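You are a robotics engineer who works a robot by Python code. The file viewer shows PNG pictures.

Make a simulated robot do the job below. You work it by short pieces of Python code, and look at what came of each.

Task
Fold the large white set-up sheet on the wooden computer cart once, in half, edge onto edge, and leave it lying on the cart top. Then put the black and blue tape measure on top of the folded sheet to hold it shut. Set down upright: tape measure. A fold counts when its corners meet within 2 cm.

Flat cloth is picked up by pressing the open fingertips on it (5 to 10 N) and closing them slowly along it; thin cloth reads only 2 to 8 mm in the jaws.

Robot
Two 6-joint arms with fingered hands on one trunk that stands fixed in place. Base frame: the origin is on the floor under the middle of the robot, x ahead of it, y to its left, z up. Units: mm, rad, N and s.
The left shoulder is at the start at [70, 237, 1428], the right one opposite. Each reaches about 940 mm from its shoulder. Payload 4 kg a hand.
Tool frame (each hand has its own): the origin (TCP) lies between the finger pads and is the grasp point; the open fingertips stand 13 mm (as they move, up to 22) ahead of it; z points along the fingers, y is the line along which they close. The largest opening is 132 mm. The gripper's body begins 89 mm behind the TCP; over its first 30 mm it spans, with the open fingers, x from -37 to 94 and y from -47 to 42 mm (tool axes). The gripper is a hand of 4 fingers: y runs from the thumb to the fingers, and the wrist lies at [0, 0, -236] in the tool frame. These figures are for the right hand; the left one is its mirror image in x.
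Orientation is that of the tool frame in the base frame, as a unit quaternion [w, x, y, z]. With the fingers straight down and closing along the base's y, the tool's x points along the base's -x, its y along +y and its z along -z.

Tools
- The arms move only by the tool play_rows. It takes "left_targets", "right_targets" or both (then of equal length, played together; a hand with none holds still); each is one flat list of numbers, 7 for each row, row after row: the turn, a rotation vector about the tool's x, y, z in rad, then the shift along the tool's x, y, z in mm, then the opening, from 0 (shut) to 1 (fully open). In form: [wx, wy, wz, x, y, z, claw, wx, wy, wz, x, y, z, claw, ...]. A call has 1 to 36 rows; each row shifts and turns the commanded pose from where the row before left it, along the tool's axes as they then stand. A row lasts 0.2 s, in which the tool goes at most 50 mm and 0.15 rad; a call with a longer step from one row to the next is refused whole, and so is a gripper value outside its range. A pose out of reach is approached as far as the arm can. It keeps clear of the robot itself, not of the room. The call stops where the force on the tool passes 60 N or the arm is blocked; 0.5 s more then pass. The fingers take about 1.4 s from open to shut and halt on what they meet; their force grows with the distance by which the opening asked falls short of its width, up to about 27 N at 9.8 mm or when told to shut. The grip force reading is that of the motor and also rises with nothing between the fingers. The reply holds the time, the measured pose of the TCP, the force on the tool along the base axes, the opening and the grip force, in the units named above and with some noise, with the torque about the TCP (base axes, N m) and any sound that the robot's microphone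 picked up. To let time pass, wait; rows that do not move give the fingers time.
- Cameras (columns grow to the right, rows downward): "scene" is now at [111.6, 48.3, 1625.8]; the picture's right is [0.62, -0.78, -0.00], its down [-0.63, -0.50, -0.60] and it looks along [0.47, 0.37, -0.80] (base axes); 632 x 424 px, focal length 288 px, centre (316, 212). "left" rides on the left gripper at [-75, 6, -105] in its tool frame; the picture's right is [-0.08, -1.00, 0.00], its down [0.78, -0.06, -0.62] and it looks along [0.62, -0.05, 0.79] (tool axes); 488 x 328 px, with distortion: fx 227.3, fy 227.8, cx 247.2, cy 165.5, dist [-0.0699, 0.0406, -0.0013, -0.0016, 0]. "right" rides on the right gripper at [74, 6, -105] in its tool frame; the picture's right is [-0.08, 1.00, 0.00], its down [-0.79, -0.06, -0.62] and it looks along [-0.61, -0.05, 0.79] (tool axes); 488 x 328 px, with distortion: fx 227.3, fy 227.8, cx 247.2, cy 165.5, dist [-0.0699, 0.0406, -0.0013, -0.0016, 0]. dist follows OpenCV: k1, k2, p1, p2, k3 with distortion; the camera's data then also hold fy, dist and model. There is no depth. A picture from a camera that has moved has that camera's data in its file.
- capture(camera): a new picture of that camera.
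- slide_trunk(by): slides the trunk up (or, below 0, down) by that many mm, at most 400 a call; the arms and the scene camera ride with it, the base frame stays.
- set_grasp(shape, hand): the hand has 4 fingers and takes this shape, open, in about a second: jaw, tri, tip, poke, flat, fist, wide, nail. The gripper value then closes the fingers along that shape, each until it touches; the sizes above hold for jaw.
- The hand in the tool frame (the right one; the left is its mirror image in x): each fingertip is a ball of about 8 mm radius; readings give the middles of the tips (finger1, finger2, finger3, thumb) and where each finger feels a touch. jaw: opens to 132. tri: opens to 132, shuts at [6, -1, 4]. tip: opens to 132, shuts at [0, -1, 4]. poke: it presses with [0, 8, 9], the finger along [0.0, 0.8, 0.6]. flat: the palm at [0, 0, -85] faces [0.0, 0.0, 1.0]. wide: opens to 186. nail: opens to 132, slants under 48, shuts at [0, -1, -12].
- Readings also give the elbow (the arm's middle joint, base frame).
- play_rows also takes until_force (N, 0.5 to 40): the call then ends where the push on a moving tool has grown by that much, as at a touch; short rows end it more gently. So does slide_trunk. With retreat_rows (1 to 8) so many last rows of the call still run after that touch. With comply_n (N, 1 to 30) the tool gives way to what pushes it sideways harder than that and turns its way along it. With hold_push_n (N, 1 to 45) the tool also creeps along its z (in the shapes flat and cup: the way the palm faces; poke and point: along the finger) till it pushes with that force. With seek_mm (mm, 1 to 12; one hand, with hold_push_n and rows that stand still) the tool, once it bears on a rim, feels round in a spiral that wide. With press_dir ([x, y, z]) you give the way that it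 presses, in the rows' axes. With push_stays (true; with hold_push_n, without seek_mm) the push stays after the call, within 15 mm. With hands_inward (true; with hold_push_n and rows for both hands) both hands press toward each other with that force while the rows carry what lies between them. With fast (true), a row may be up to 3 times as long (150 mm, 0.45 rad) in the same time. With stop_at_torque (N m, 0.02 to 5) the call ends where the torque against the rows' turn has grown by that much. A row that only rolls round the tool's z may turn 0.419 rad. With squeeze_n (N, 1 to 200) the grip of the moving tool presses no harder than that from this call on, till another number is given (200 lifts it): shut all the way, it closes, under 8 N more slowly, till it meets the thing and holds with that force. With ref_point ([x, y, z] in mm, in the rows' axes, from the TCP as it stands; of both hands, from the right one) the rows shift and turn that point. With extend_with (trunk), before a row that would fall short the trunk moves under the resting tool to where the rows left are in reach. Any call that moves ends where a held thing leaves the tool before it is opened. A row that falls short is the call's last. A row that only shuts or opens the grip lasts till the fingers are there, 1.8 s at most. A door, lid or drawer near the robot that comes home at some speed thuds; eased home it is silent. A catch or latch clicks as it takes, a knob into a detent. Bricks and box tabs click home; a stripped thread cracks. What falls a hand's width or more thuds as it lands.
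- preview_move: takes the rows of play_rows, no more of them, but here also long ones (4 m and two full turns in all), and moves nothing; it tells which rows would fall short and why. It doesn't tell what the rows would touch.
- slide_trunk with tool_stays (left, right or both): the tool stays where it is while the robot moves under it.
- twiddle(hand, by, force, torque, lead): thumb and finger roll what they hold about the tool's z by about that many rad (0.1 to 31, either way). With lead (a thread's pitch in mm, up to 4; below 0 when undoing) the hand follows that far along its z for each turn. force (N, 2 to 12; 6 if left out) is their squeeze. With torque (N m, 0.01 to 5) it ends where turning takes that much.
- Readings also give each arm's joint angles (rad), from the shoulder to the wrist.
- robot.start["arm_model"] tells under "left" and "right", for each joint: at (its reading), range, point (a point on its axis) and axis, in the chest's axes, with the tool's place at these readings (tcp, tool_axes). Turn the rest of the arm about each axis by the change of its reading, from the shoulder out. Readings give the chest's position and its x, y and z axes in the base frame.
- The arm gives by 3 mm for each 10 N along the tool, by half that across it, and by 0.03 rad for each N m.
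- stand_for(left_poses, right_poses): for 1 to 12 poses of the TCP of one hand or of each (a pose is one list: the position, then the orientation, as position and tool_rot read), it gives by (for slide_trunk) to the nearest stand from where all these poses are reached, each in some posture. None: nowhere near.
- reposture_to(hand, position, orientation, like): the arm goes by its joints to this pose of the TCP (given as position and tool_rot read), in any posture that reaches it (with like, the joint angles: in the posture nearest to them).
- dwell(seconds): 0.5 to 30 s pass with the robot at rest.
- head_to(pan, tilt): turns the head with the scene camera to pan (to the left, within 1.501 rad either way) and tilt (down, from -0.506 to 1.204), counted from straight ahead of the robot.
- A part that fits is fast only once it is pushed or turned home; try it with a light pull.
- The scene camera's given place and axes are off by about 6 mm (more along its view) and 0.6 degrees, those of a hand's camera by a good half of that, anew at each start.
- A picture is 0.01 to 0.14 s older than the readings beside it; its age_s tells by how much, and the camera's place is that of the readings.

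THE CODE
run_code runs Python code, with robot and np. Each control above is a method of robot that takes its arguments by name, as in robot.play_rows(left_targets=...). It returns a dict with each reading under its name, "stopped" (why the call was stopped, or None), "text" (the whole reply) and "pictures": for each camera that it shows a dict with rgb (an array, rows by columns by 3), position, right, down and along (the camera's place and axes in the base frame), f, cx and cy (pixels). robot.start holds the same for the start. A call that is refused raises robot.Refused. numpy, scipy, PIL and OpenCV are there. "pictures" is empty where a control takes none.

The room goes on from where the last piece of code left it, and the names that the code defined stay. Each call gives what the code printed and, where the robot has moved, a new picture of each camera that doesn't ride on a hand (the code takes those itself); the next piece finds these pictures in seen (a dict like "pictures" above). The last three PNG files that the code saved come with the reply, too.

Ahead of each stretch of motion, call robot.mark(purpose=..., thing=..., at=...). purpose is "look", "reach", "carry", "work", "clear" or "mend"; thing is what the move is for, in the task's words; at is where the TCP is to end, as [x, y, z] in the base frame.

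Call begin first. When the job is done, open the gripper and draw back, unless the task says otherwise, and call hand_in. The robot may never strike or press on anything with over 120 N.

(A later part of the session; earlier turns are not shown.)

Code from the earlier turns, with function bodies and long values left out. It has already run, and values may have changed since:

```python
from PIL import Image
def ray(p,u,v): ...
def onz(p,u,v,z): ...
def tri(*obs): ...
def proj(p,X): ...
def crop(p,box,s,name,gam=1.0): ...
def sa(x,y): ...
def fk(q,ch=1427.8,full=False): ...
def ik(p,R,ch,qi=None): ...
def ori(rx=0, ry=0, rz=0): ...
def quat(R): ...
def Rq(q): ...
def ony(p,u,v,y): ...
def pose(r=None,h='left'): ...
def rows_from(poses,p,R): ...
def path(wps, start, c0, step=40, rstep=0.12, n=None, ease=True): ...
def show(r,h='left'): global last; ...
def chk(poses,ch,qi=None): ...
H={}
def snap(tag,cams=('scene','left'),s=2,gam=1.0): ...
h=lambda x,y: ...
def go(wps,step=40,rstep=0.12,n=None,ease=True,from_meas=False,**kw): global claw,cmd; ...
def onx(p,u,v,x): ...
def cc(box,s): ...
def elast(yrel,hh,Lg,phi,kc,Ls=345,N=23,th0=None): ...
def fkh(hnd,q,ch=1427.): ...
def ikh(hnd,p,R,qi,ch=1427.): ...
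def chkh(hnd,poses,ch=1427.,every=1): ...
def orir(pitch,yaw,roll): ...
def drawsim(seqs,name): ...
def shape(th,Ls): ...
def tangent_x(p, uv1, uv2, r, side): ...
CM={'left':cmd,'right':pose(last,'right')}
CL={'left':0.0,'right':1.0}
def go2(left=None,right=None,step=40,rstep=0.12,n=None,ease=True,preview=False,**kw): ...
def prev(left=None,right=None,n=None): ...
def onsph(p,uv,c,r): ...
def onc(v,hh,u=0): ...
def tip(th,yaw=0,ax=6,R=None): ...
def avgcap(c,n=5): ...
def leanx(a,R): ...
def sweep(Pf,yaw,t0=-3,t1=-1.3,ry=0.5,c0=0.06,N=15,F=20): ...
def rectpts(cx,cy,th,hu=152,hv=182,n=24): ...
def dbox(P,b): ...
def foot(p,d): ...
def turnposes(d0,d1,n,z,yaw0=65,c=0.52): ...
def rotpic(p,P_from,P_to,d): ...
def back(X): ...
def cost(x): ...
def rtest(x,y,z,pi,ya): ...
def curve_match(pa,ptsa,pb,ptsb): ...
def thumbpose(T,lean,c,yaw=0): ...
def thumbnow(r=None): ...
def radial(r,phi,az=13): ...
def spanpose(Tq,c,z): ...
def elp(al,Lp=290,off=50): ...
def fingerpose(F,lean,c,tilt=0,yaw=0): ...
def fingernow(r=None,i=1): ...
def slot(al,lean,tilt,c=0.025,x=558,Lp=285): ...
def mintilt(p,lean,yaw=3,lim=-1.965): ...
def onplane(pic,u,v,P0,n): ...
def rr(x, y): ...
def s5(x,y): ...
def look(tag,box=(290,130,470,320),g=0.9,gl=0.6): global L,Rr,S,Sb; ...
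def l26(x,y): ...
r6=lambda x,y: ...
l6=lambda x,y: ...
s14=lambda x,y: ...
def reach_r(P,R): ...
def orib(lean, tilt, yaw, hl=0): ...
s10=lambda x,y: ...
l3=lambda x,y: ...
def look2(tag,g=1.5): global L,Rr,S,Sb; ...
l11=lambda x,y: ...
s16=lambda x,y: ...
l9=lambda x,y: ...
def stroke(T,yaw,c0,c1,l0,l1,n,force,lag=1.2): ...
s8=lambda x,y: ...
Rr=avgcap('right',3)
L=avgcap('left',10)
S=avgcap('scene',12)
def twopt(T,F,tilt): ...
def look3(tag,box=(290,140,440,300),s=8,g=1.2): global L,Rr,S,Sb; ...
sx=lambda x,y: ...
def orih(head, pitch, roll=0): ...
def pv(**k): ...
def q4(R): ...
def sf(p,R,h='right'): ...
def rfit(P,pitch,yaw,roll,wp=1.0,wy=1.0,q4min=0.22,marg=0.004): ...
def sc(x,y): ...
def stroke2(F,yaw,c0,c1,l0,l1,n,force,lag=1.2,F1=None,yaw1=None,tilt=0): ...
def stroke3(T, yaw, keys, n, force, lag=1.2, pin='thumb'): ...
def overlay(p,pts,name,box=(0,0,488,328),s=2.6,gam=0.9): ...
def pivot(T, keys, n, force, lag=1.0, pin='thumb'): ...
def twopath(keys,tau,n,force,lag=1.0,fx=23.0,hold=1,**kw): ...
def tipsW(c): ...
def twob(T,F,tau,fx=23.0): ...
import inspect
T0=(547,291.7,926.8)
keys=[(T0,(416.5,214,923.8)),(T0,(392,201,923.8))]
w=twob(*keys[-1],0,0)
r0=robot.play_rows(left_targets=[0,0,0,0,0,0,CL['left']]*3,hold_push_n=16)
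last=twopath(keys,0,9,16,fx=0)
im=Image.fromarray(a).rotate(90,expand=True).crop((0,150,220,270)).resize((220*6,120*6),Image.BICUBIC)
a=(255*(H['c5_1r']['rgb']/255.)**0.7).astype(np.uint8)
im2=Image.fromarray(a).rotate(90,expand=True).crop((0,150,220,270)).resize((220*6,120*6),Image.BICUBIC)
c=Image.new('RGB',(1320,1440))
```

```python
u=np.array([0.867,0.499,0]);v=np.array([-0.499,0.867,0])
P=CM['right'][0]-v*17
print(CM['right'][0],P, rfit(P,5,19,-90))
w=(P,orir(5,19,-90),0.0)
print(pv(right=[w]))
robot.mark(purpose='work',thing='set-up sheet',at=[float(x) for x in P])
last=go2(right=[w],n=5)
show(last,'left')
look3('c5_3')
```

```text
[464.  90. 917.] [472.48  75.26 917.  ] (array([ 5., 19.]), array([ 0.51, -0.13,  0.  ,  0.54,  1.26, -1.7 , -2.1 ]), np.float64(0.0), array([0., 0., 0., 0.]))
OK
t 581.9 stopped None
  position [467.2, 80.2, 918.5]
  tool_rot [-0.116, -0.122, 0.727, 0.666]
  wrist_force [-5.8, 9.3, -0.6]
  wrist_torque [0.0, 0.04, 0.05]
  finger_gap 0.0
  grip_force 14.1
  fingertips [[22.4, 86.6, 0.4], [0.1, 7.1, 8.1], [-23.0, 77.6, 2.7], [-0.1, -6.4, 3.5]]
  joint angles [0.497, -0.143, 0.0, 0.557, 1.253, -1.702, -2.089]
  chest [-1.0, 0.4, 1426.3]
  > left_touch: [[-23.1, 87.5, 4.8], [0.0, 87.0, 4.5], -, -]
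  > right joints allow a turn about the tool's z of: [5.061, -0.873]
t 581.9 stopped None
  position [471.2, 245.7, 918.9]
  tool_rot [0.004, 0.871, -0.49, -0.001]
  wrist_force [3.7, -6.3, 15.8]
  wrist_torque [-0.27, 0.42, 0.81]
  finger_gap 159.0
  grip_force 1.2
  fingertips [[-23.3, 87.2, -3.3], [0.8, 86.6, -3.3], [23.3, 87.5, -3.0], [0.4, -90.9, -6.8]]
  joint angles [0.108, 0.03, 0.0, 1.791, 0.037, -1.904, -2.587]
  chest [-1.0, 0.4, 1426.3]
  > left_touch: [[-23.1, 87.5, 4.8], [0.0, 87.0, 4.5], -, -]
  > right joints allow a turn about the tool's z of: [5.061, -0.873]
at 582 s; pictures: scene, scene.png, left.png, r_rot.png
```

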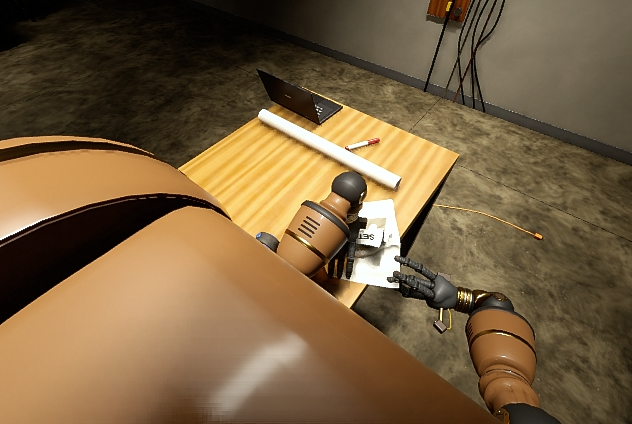

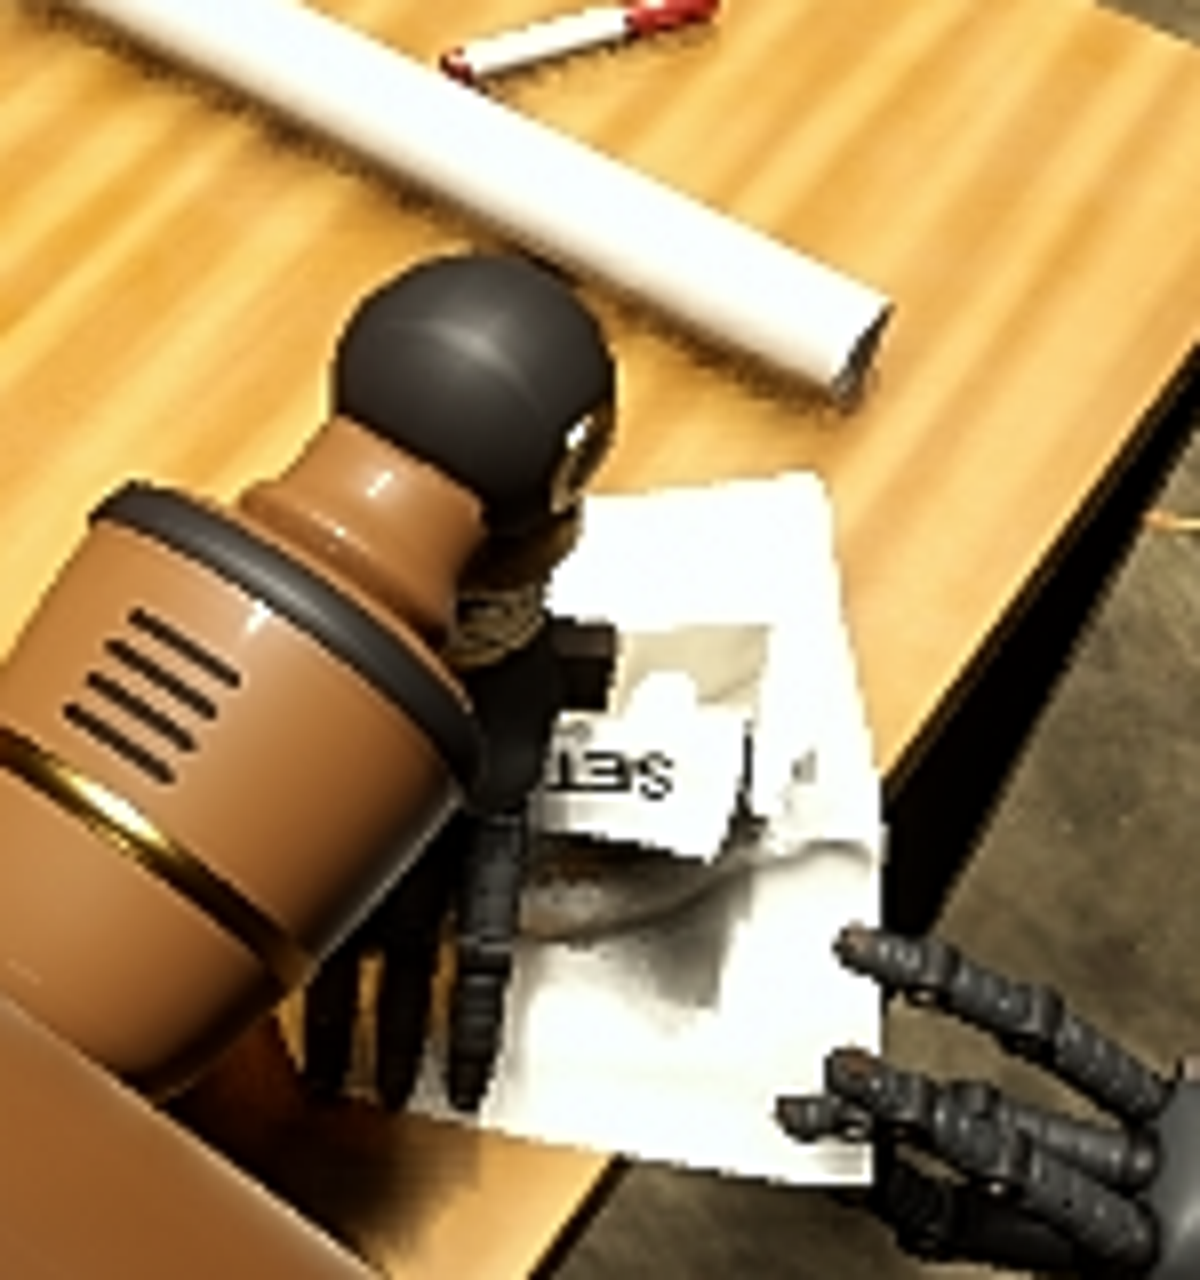

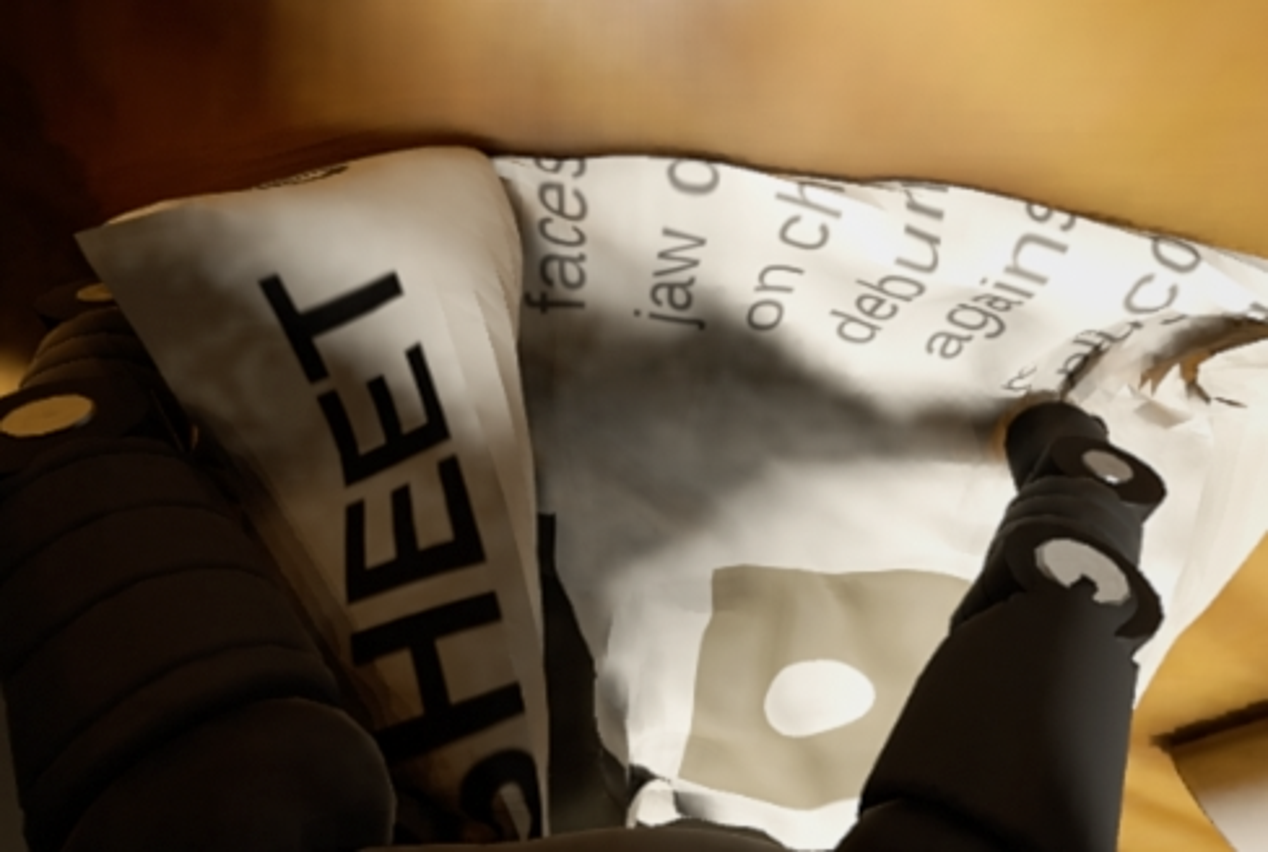

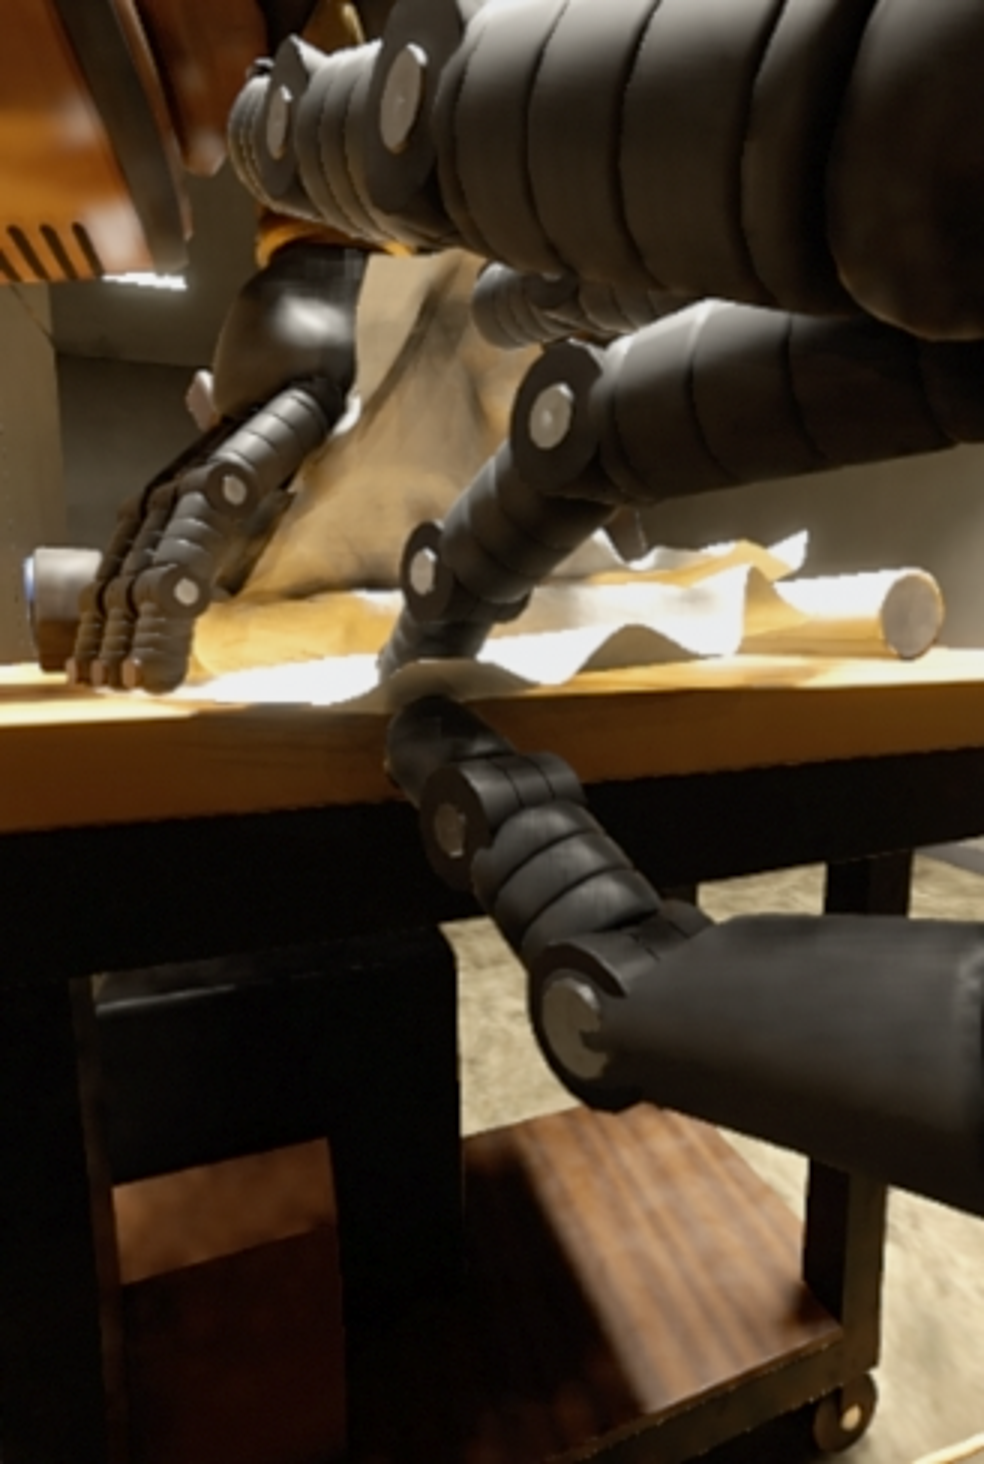

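```python
P=np.array([467.2,80.2,917.0])-u*6+v*1
w=(P,orir(5,19,-90),0.0)
print(pv(right=[w]))
r0=go2(right=[w],n=3)
CM['left']=pose(r0,'left');last=r0
print(thumbnow(),[fingernow(i=i) for i in range(3)])
T0=(548.8,292.5,925.3)
F0=fingernow(i=1);F0[2]=923.2
keys=[(T0,F0),(T0,(372,190,923.2))]
w=twob(*keys[-1],0,0);print(w[0].round(1),w[2])
robot.mark(purpose='work',thing='set-up sheet',at=[float(v_) for v_ in w[0]])
last=twopath(keys,0,9,18,fx=0)
print(thumbnow(),[fingernow(i=i) for i in range(3)]);show(last,'right')
look3('c5_4')
```

```text
OK
t 583.2 stopped None
  position [458.9, 78.8, 918.1]
  tool_rot [-0.114, -0.122, 0.728, 0.665]
  wrist_force [-1.3, 2.6, -0.3]
  wrist_torque [0.01, 0.03, -0.04]
  finger_gap 0.0
  grip_force 14.0
  fingertips [[22.4, 86.6, 0.4], [0.1, 7.1, 8.1], [-23.0, 77.6, 2.7], [-0.1, -6.4, 3.5]]
  joint angles [0.442, -0.145, 0.0, 0.653, 1.25, -1.712, -2.054]
  chest [-0.4, -0.9, 1427.3]
  > left_touch: [[-22.0, 87.2, 3.8], [-0.4, 86.5, 3.6], -, -]
  > right joints allow a turn about the tool's z of: [5.061, -0.873]
[549.13 292.53 924.86] [array([384.46, 220.6 , 922.87]), array([397.45, 200.29, 922.81]), array([408.33, 180.57, 922.46])]
[461.3 241.8 910.6] 1.0
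t 585.9 stopped None
  position [458.1, 241.2, 908.8]
  tool_rot [0.005, 0.866, -0.501, -0.003]
  wrist_force [1.6, -3.0, 19.2]
  wrist_torque [-0.36, 0.65, 0.41]
  finger_gap 185.8
  grip_force 0.0
  fingertips [[-23.2, 102.1, -13.1], [-0.1, 102.2, -12.6], [22.5, 102.9, -13.5], [-0.2, -102.8, -17.1]]
  joint angles [0.073, 0.021, 0.0, 1.799, 0.03, -1.881, -2.611]
  chest [-1.7, -0.9, 1426.3]
  > left_touch: [[-23.2, 103.2, -5.1], [-0.1, 102.2, -5.9], -, -]
  > left joints allow a turn about the tool's z of: [0.349, -5.585]
[547.29 292.71 924.7 ] [array([358.16, 210.49, 923.09]), array([369.59, 190.42, 922.59]), array([380.26, 170.48, 923.49])]
t 585.9 stopped None
  position [458.4, 78.5, 917.3]
  tool_rot [-0.115, -0.123, 0.727, 0.665]
  wrist_force [-2.6, 2.4, 0.1]
  wrist_torque [0.0, 0.0, 0.06]
  finger_gap 0.0
  grip_force 14.2
  fingertips [[22.4, 86.6, 0.4], [0.1, 7.1, 8.1], [-23.0, 77.6, 2.7], [-0.1, -6.4, 3.5]]
  joint angles [0.442, -0.145, 0.0, 0.651, 1.248, -1.714, -2.056]
  chest [-1.7, -0.9, 1426.3]
  > left_touch: [[-23.2, 103.2, -5.1], [-0.1, 102.2, -5.9], -, -]
  > left joints allow a turn about the tool's z of: [0.349, -5.585]
at 586 s; pictures: scene, scene.png, left.png, r_rot.png
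```

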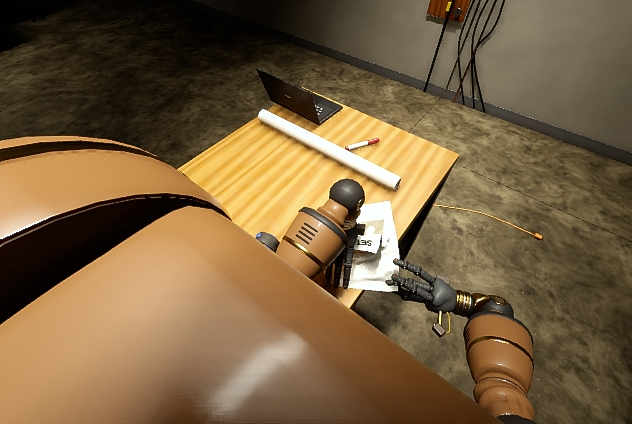

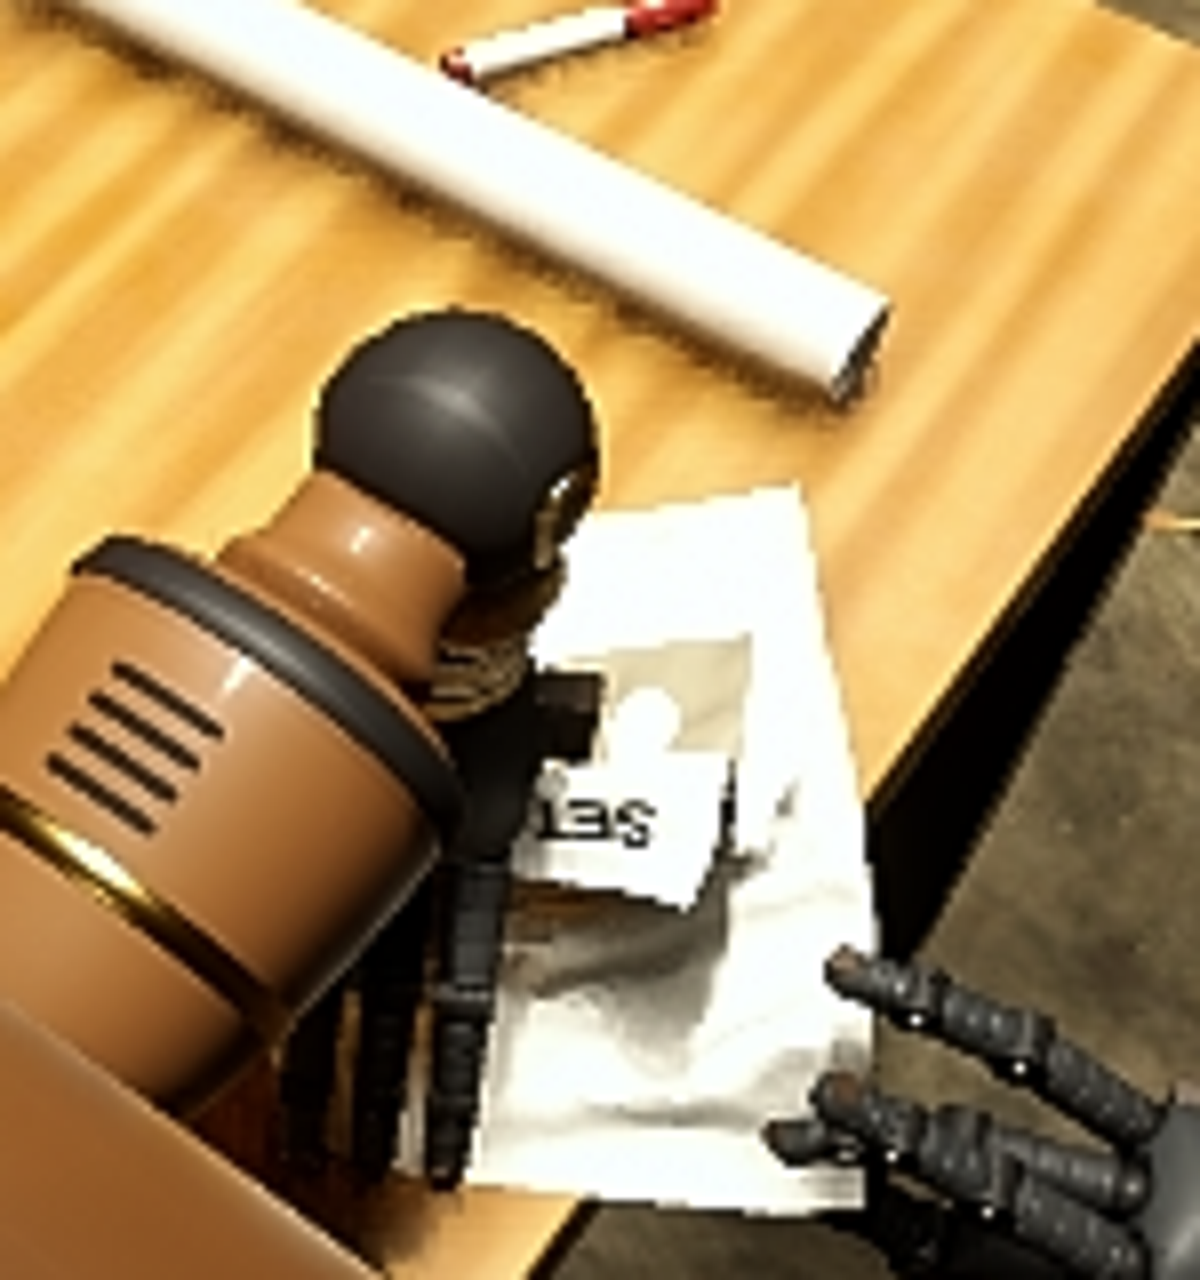

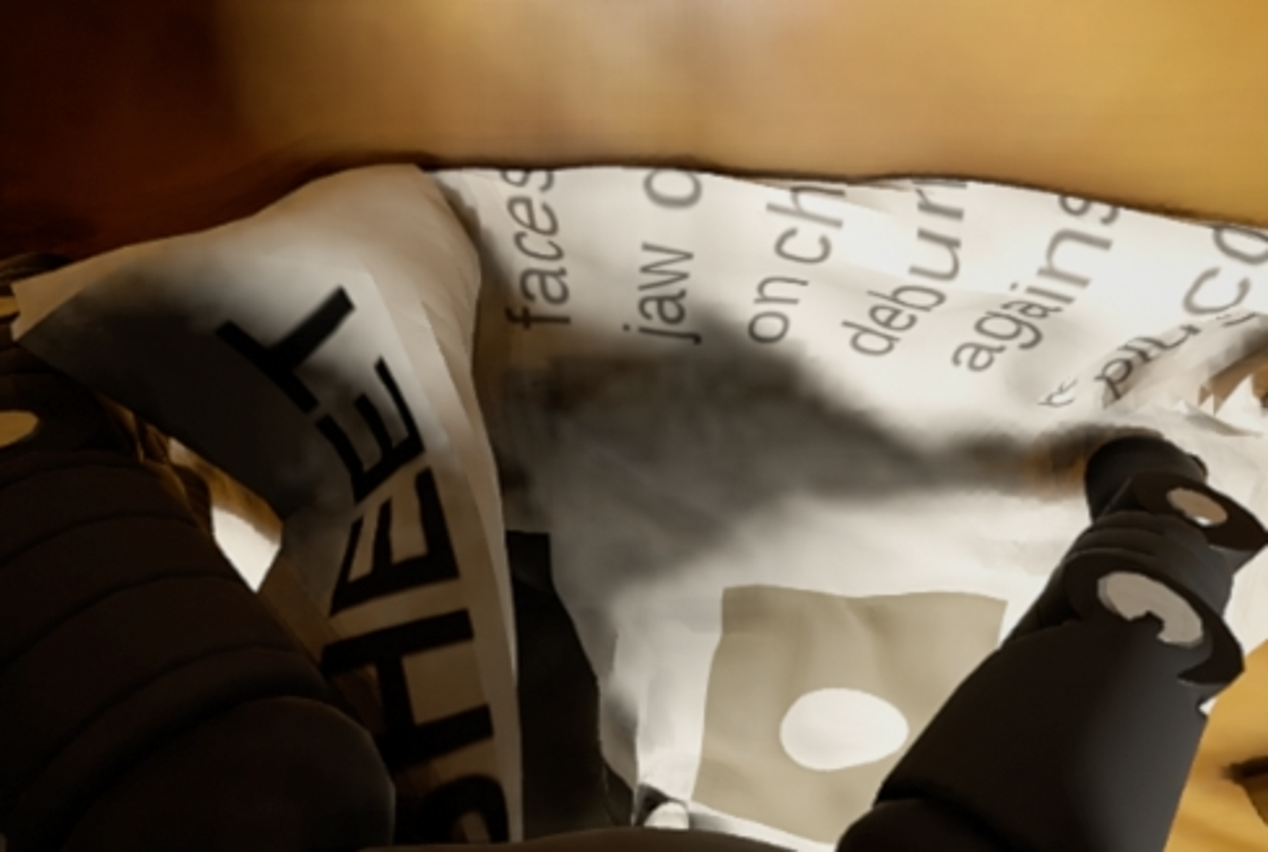

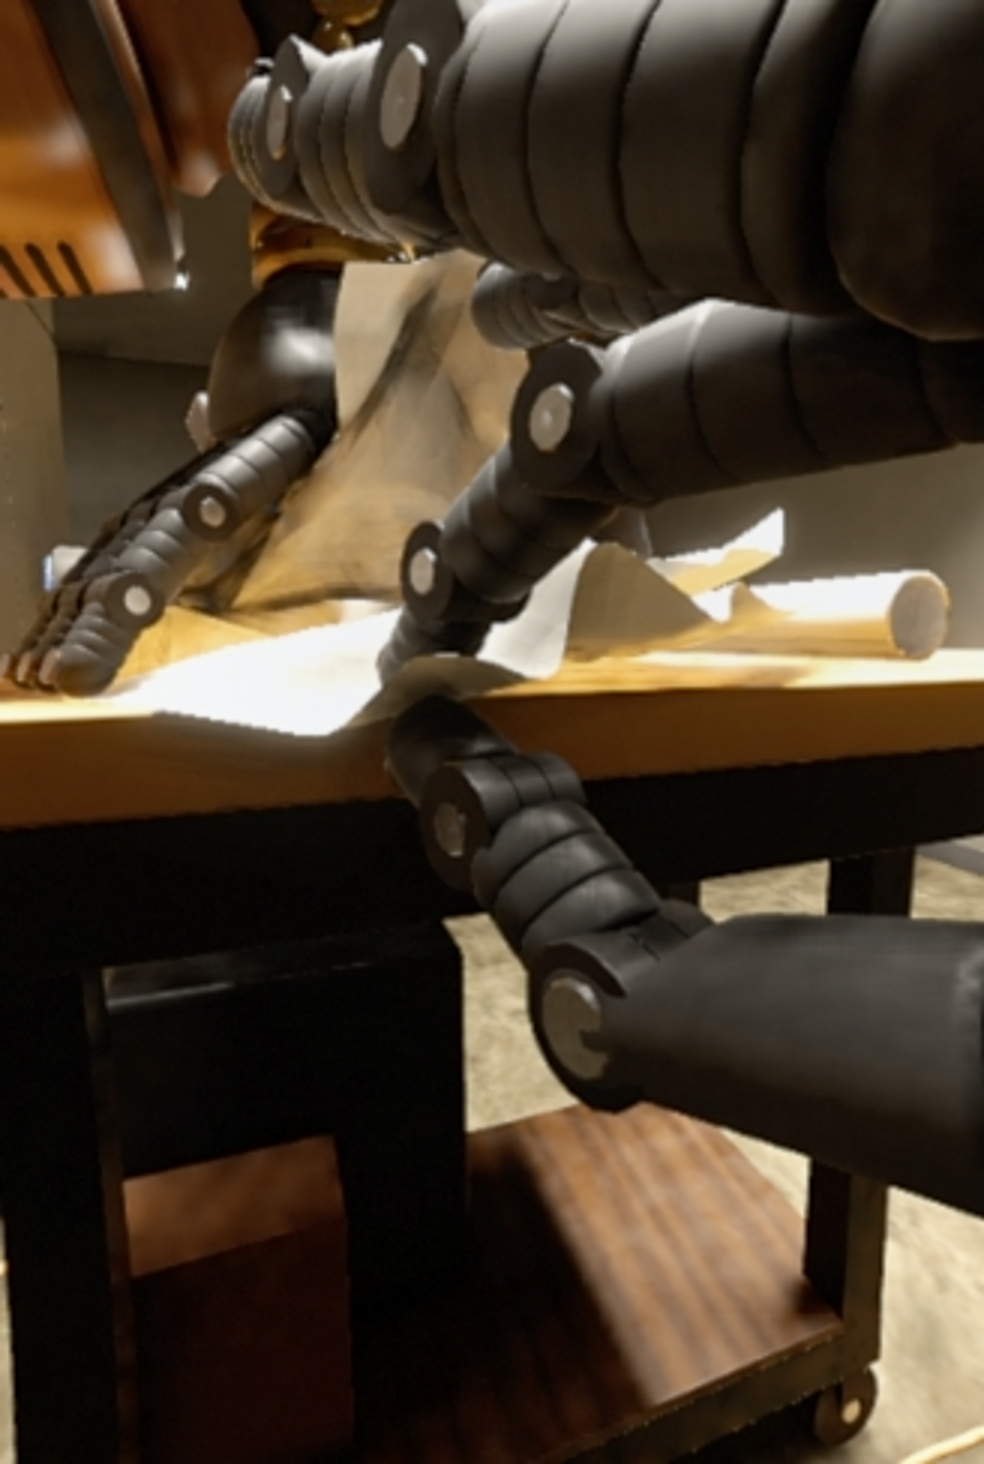

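```python
def rz(img,box=(0,70,328,270),s=4,g=0.8):
    a=(255*(img['rgb']/255.)**g).astype(np.uint8)
    return Image.fromarray(a).rotate(90,expand=True).crop(box).resize(((box[2]-box[0])*s,(box[3]-box[1])*s),Image.BICUBIC)
rz(Rr,(0,150,180,260),8,1.2).save('a.png')
crop(L,(0,40,250,300),5,'b.png',0.55)
crop(S,(315,225,405,295),14,'c.png',1.6)
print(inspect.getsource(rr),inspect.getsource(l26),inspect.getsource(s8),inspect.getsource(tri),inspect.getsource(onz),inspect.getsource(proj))
```

```text
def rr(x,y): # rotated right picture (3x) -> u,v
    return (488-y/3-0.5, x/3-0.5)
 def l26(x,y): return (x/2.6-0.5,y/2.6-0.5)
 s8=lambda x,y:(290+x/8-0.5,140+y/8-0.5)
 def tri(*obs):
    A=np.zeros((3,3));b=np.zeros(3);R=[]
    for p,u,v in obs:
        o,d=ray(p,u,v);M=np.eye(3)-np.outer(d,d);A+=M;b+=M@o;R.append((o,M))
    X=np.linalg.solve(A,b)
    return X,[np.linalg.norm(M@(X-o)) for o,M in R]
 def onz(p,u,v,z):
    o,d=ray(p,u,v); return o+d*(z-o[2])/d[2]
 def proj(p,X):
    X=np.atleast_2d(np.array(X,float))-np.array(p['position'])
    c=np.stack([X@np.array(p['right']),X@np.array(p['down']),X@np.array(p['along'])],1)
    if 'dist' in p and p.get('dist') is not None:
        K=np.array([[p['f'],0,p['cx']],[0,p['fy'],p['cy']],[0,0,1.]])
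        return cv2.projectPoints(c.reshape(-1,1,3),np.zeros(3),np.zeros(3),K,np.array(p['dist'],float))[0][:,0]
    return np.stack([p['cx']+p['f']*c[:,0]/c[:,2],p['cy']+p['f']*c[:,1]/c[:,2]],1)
at 586 s; pictures: a.png, b.png, c.png
```

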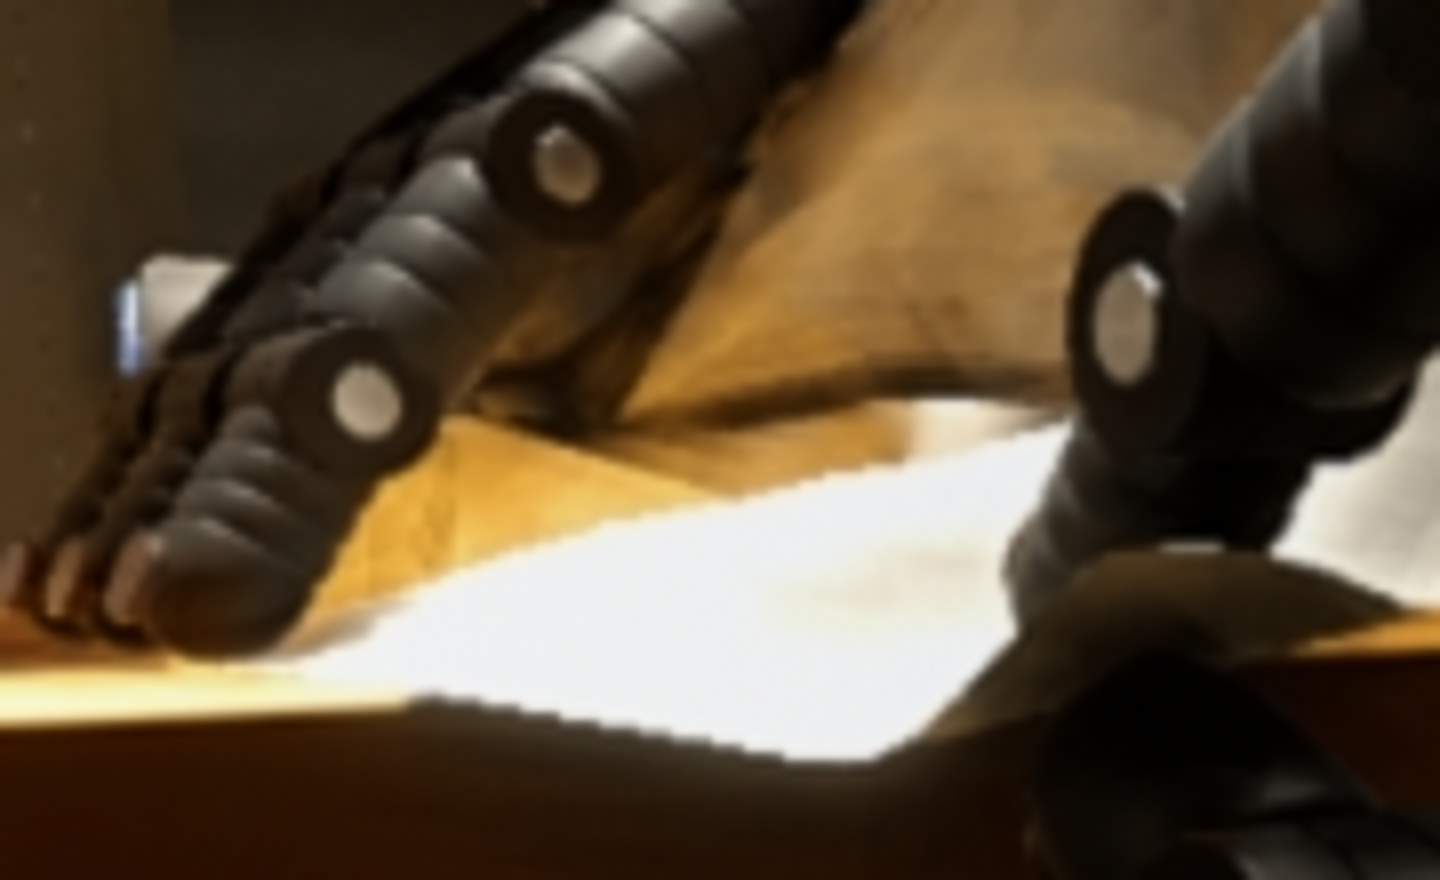

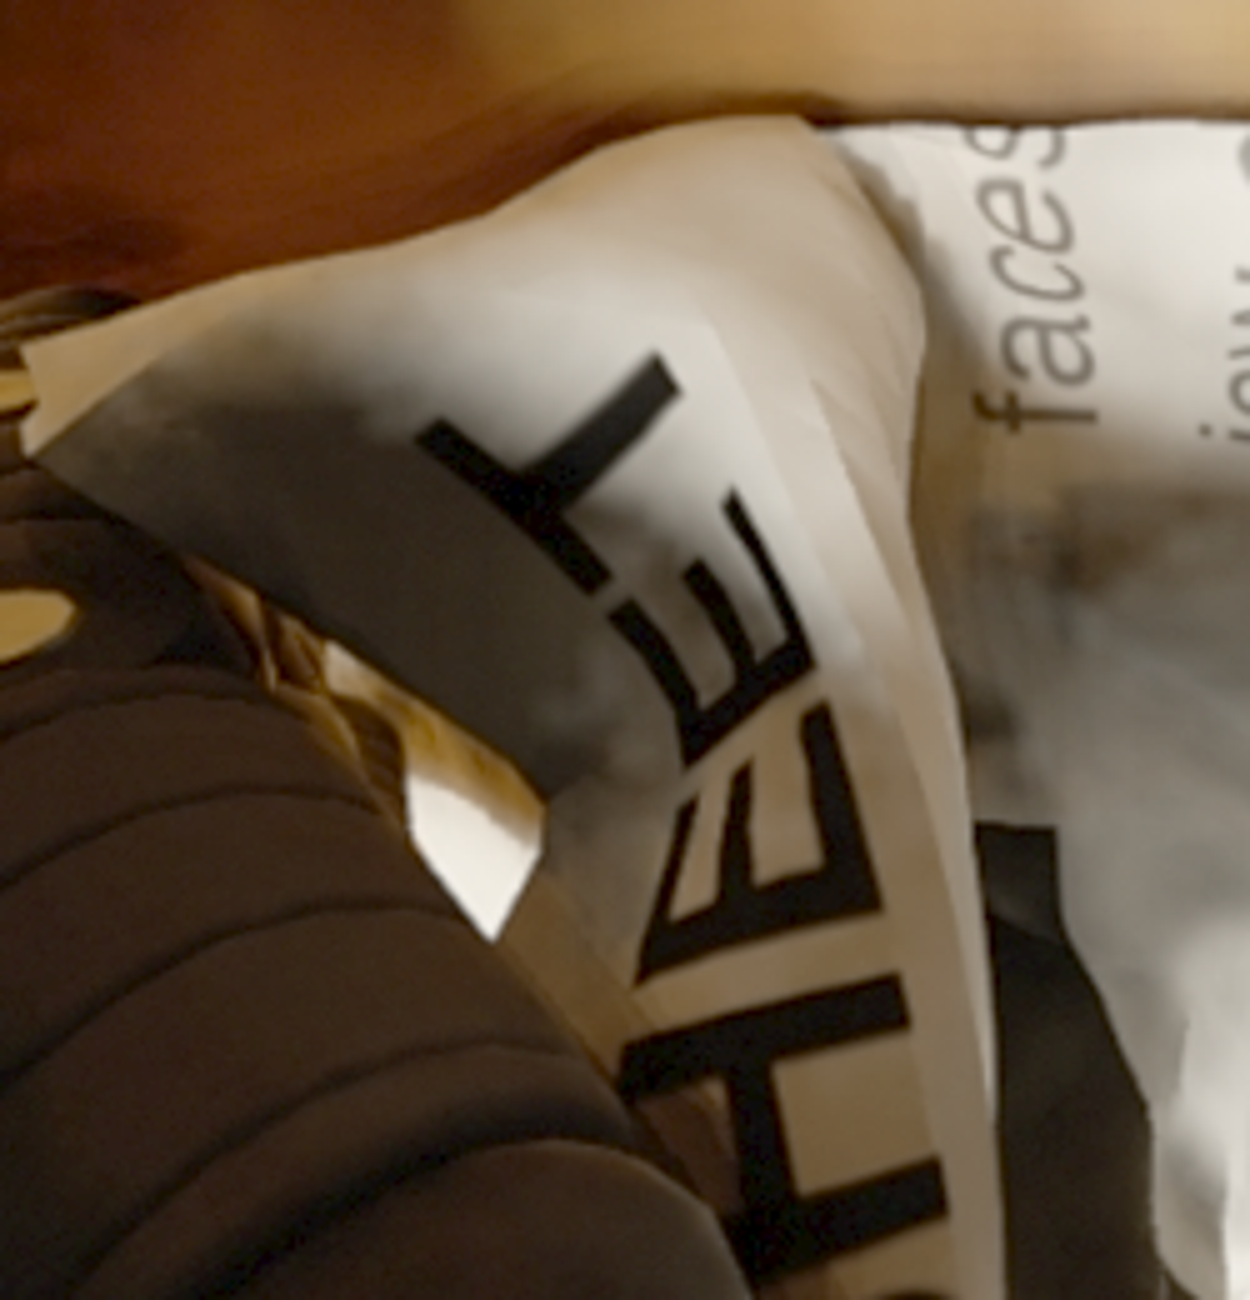

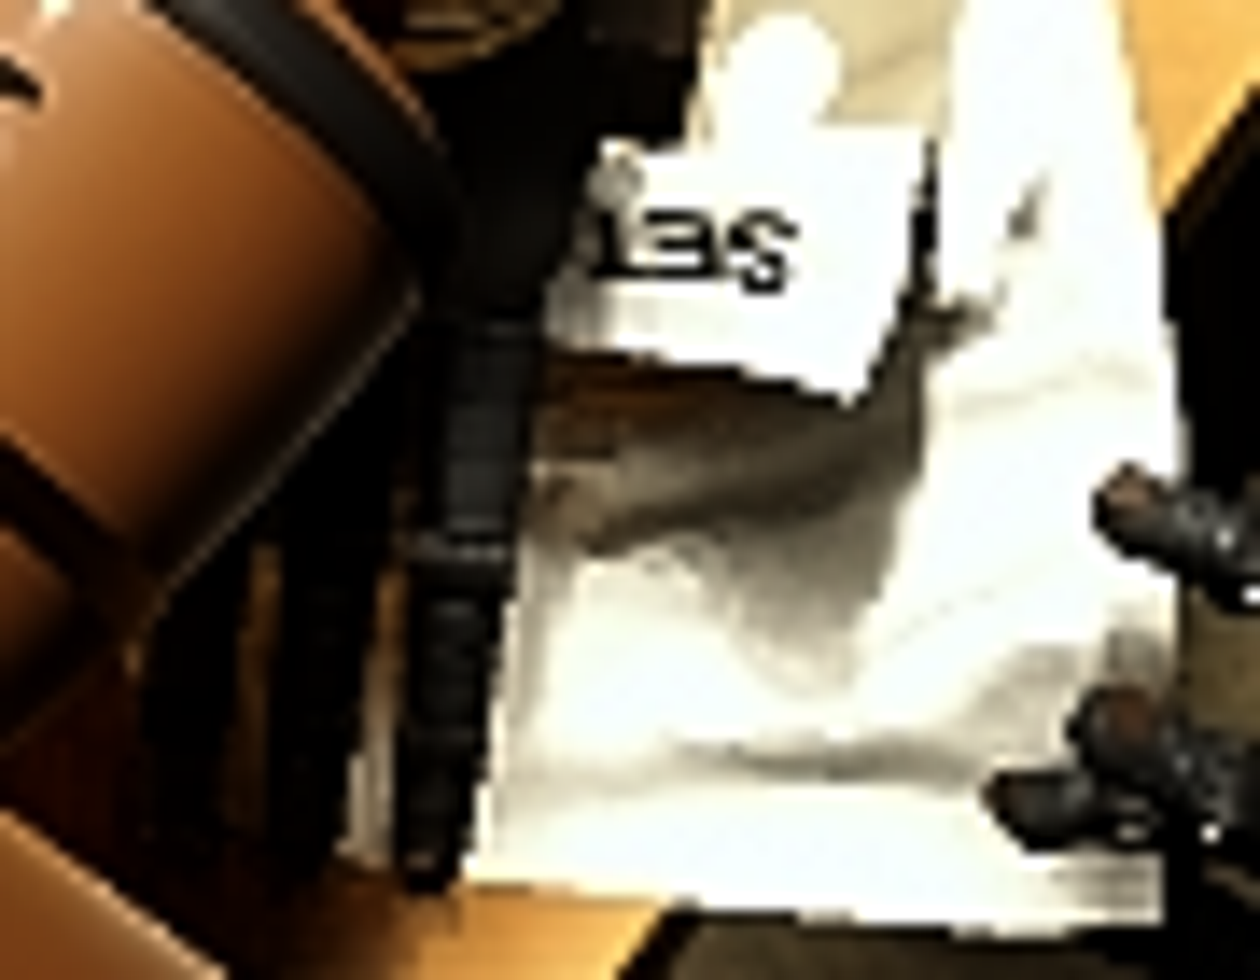

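```python
P=np.array([438.5,65.0,917.0])
print(rfit(P,5,19,-90))
w=(P,orir(5,19,-90),0.0)
print(pv(right=[w]))
robot.mark(purpose='work',thing='set-up sheet',at=[float(x) for x in P])
last=go2(right=[w],n=7,until_force=5)
show(last,'left')
look3('c5_5')
```

```text
(array([ 5., 19.]), array([ 0.34, -0.13,  0.  ,  0.82,  1.26, -1.75, -2.01]), np.float64(0.0), array([0., 0., 0., 0.]))
OK
t 588.1 stopped None
  position [438.4, 66.4, 918.9]
  tool_rot [-0.114, -0.121, 0.728, 0.665]
  wrist_force [1.0, 3.9, 0.5]
  wrist_torque [0.0, 0.03, -0.01]
  finger_gap 0.0
  grip_force 14.4
  fingertips [[22.4, 86.6, 0.4], [0.1, 7.1, 8.1], [-23.0, 77.6, 2.7], [-0.1, -6.4, 3.5]]
  joint angles [0.332, -0.133, 0.0, 0.827, 1.257, -1.751, -1.995]
  chest [-0.8, -0.4, 1427.5]
  > left_touch: [-, [0.8, 103.0, -6.1], [22.9, 101.7, -6.5], -]
  > right joints allow a turn about the tool's z of: [4.887, -0.873]
t 588.1 stopped None
  position [460.0, 242.2, 908.3]
  tool_rot [0.004, 0.864, -0.503, 0.0]
  wrist_force [1.5, -4.9, 19.0]
  wrist_torque [-0.38, 0.41, 0.19]
  finger_gap 186.2
  grip_force 0.0
  fingertips [[-23.0, 104.0, -14.0], [-0.2, 102.6, -12.7], [22.5, 102.9, -13.5], [-0.1, -101.5, -17.1]]
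  joint angles [0.072, 0.023, 0.0, 1.803, 0.033, -1.88, -2.616]
  chest [-0.8, -0.4, 1427.5]
  > left_touch: [-, [0.8, 103.0, -6.1], [22.9, 101.7, -6.5], -]
  > right joints allow a turn about the tool's z of: [4.887, -0.873]
at 589 s; pictures: scene, scene.png, left.png, r_rot.png
```

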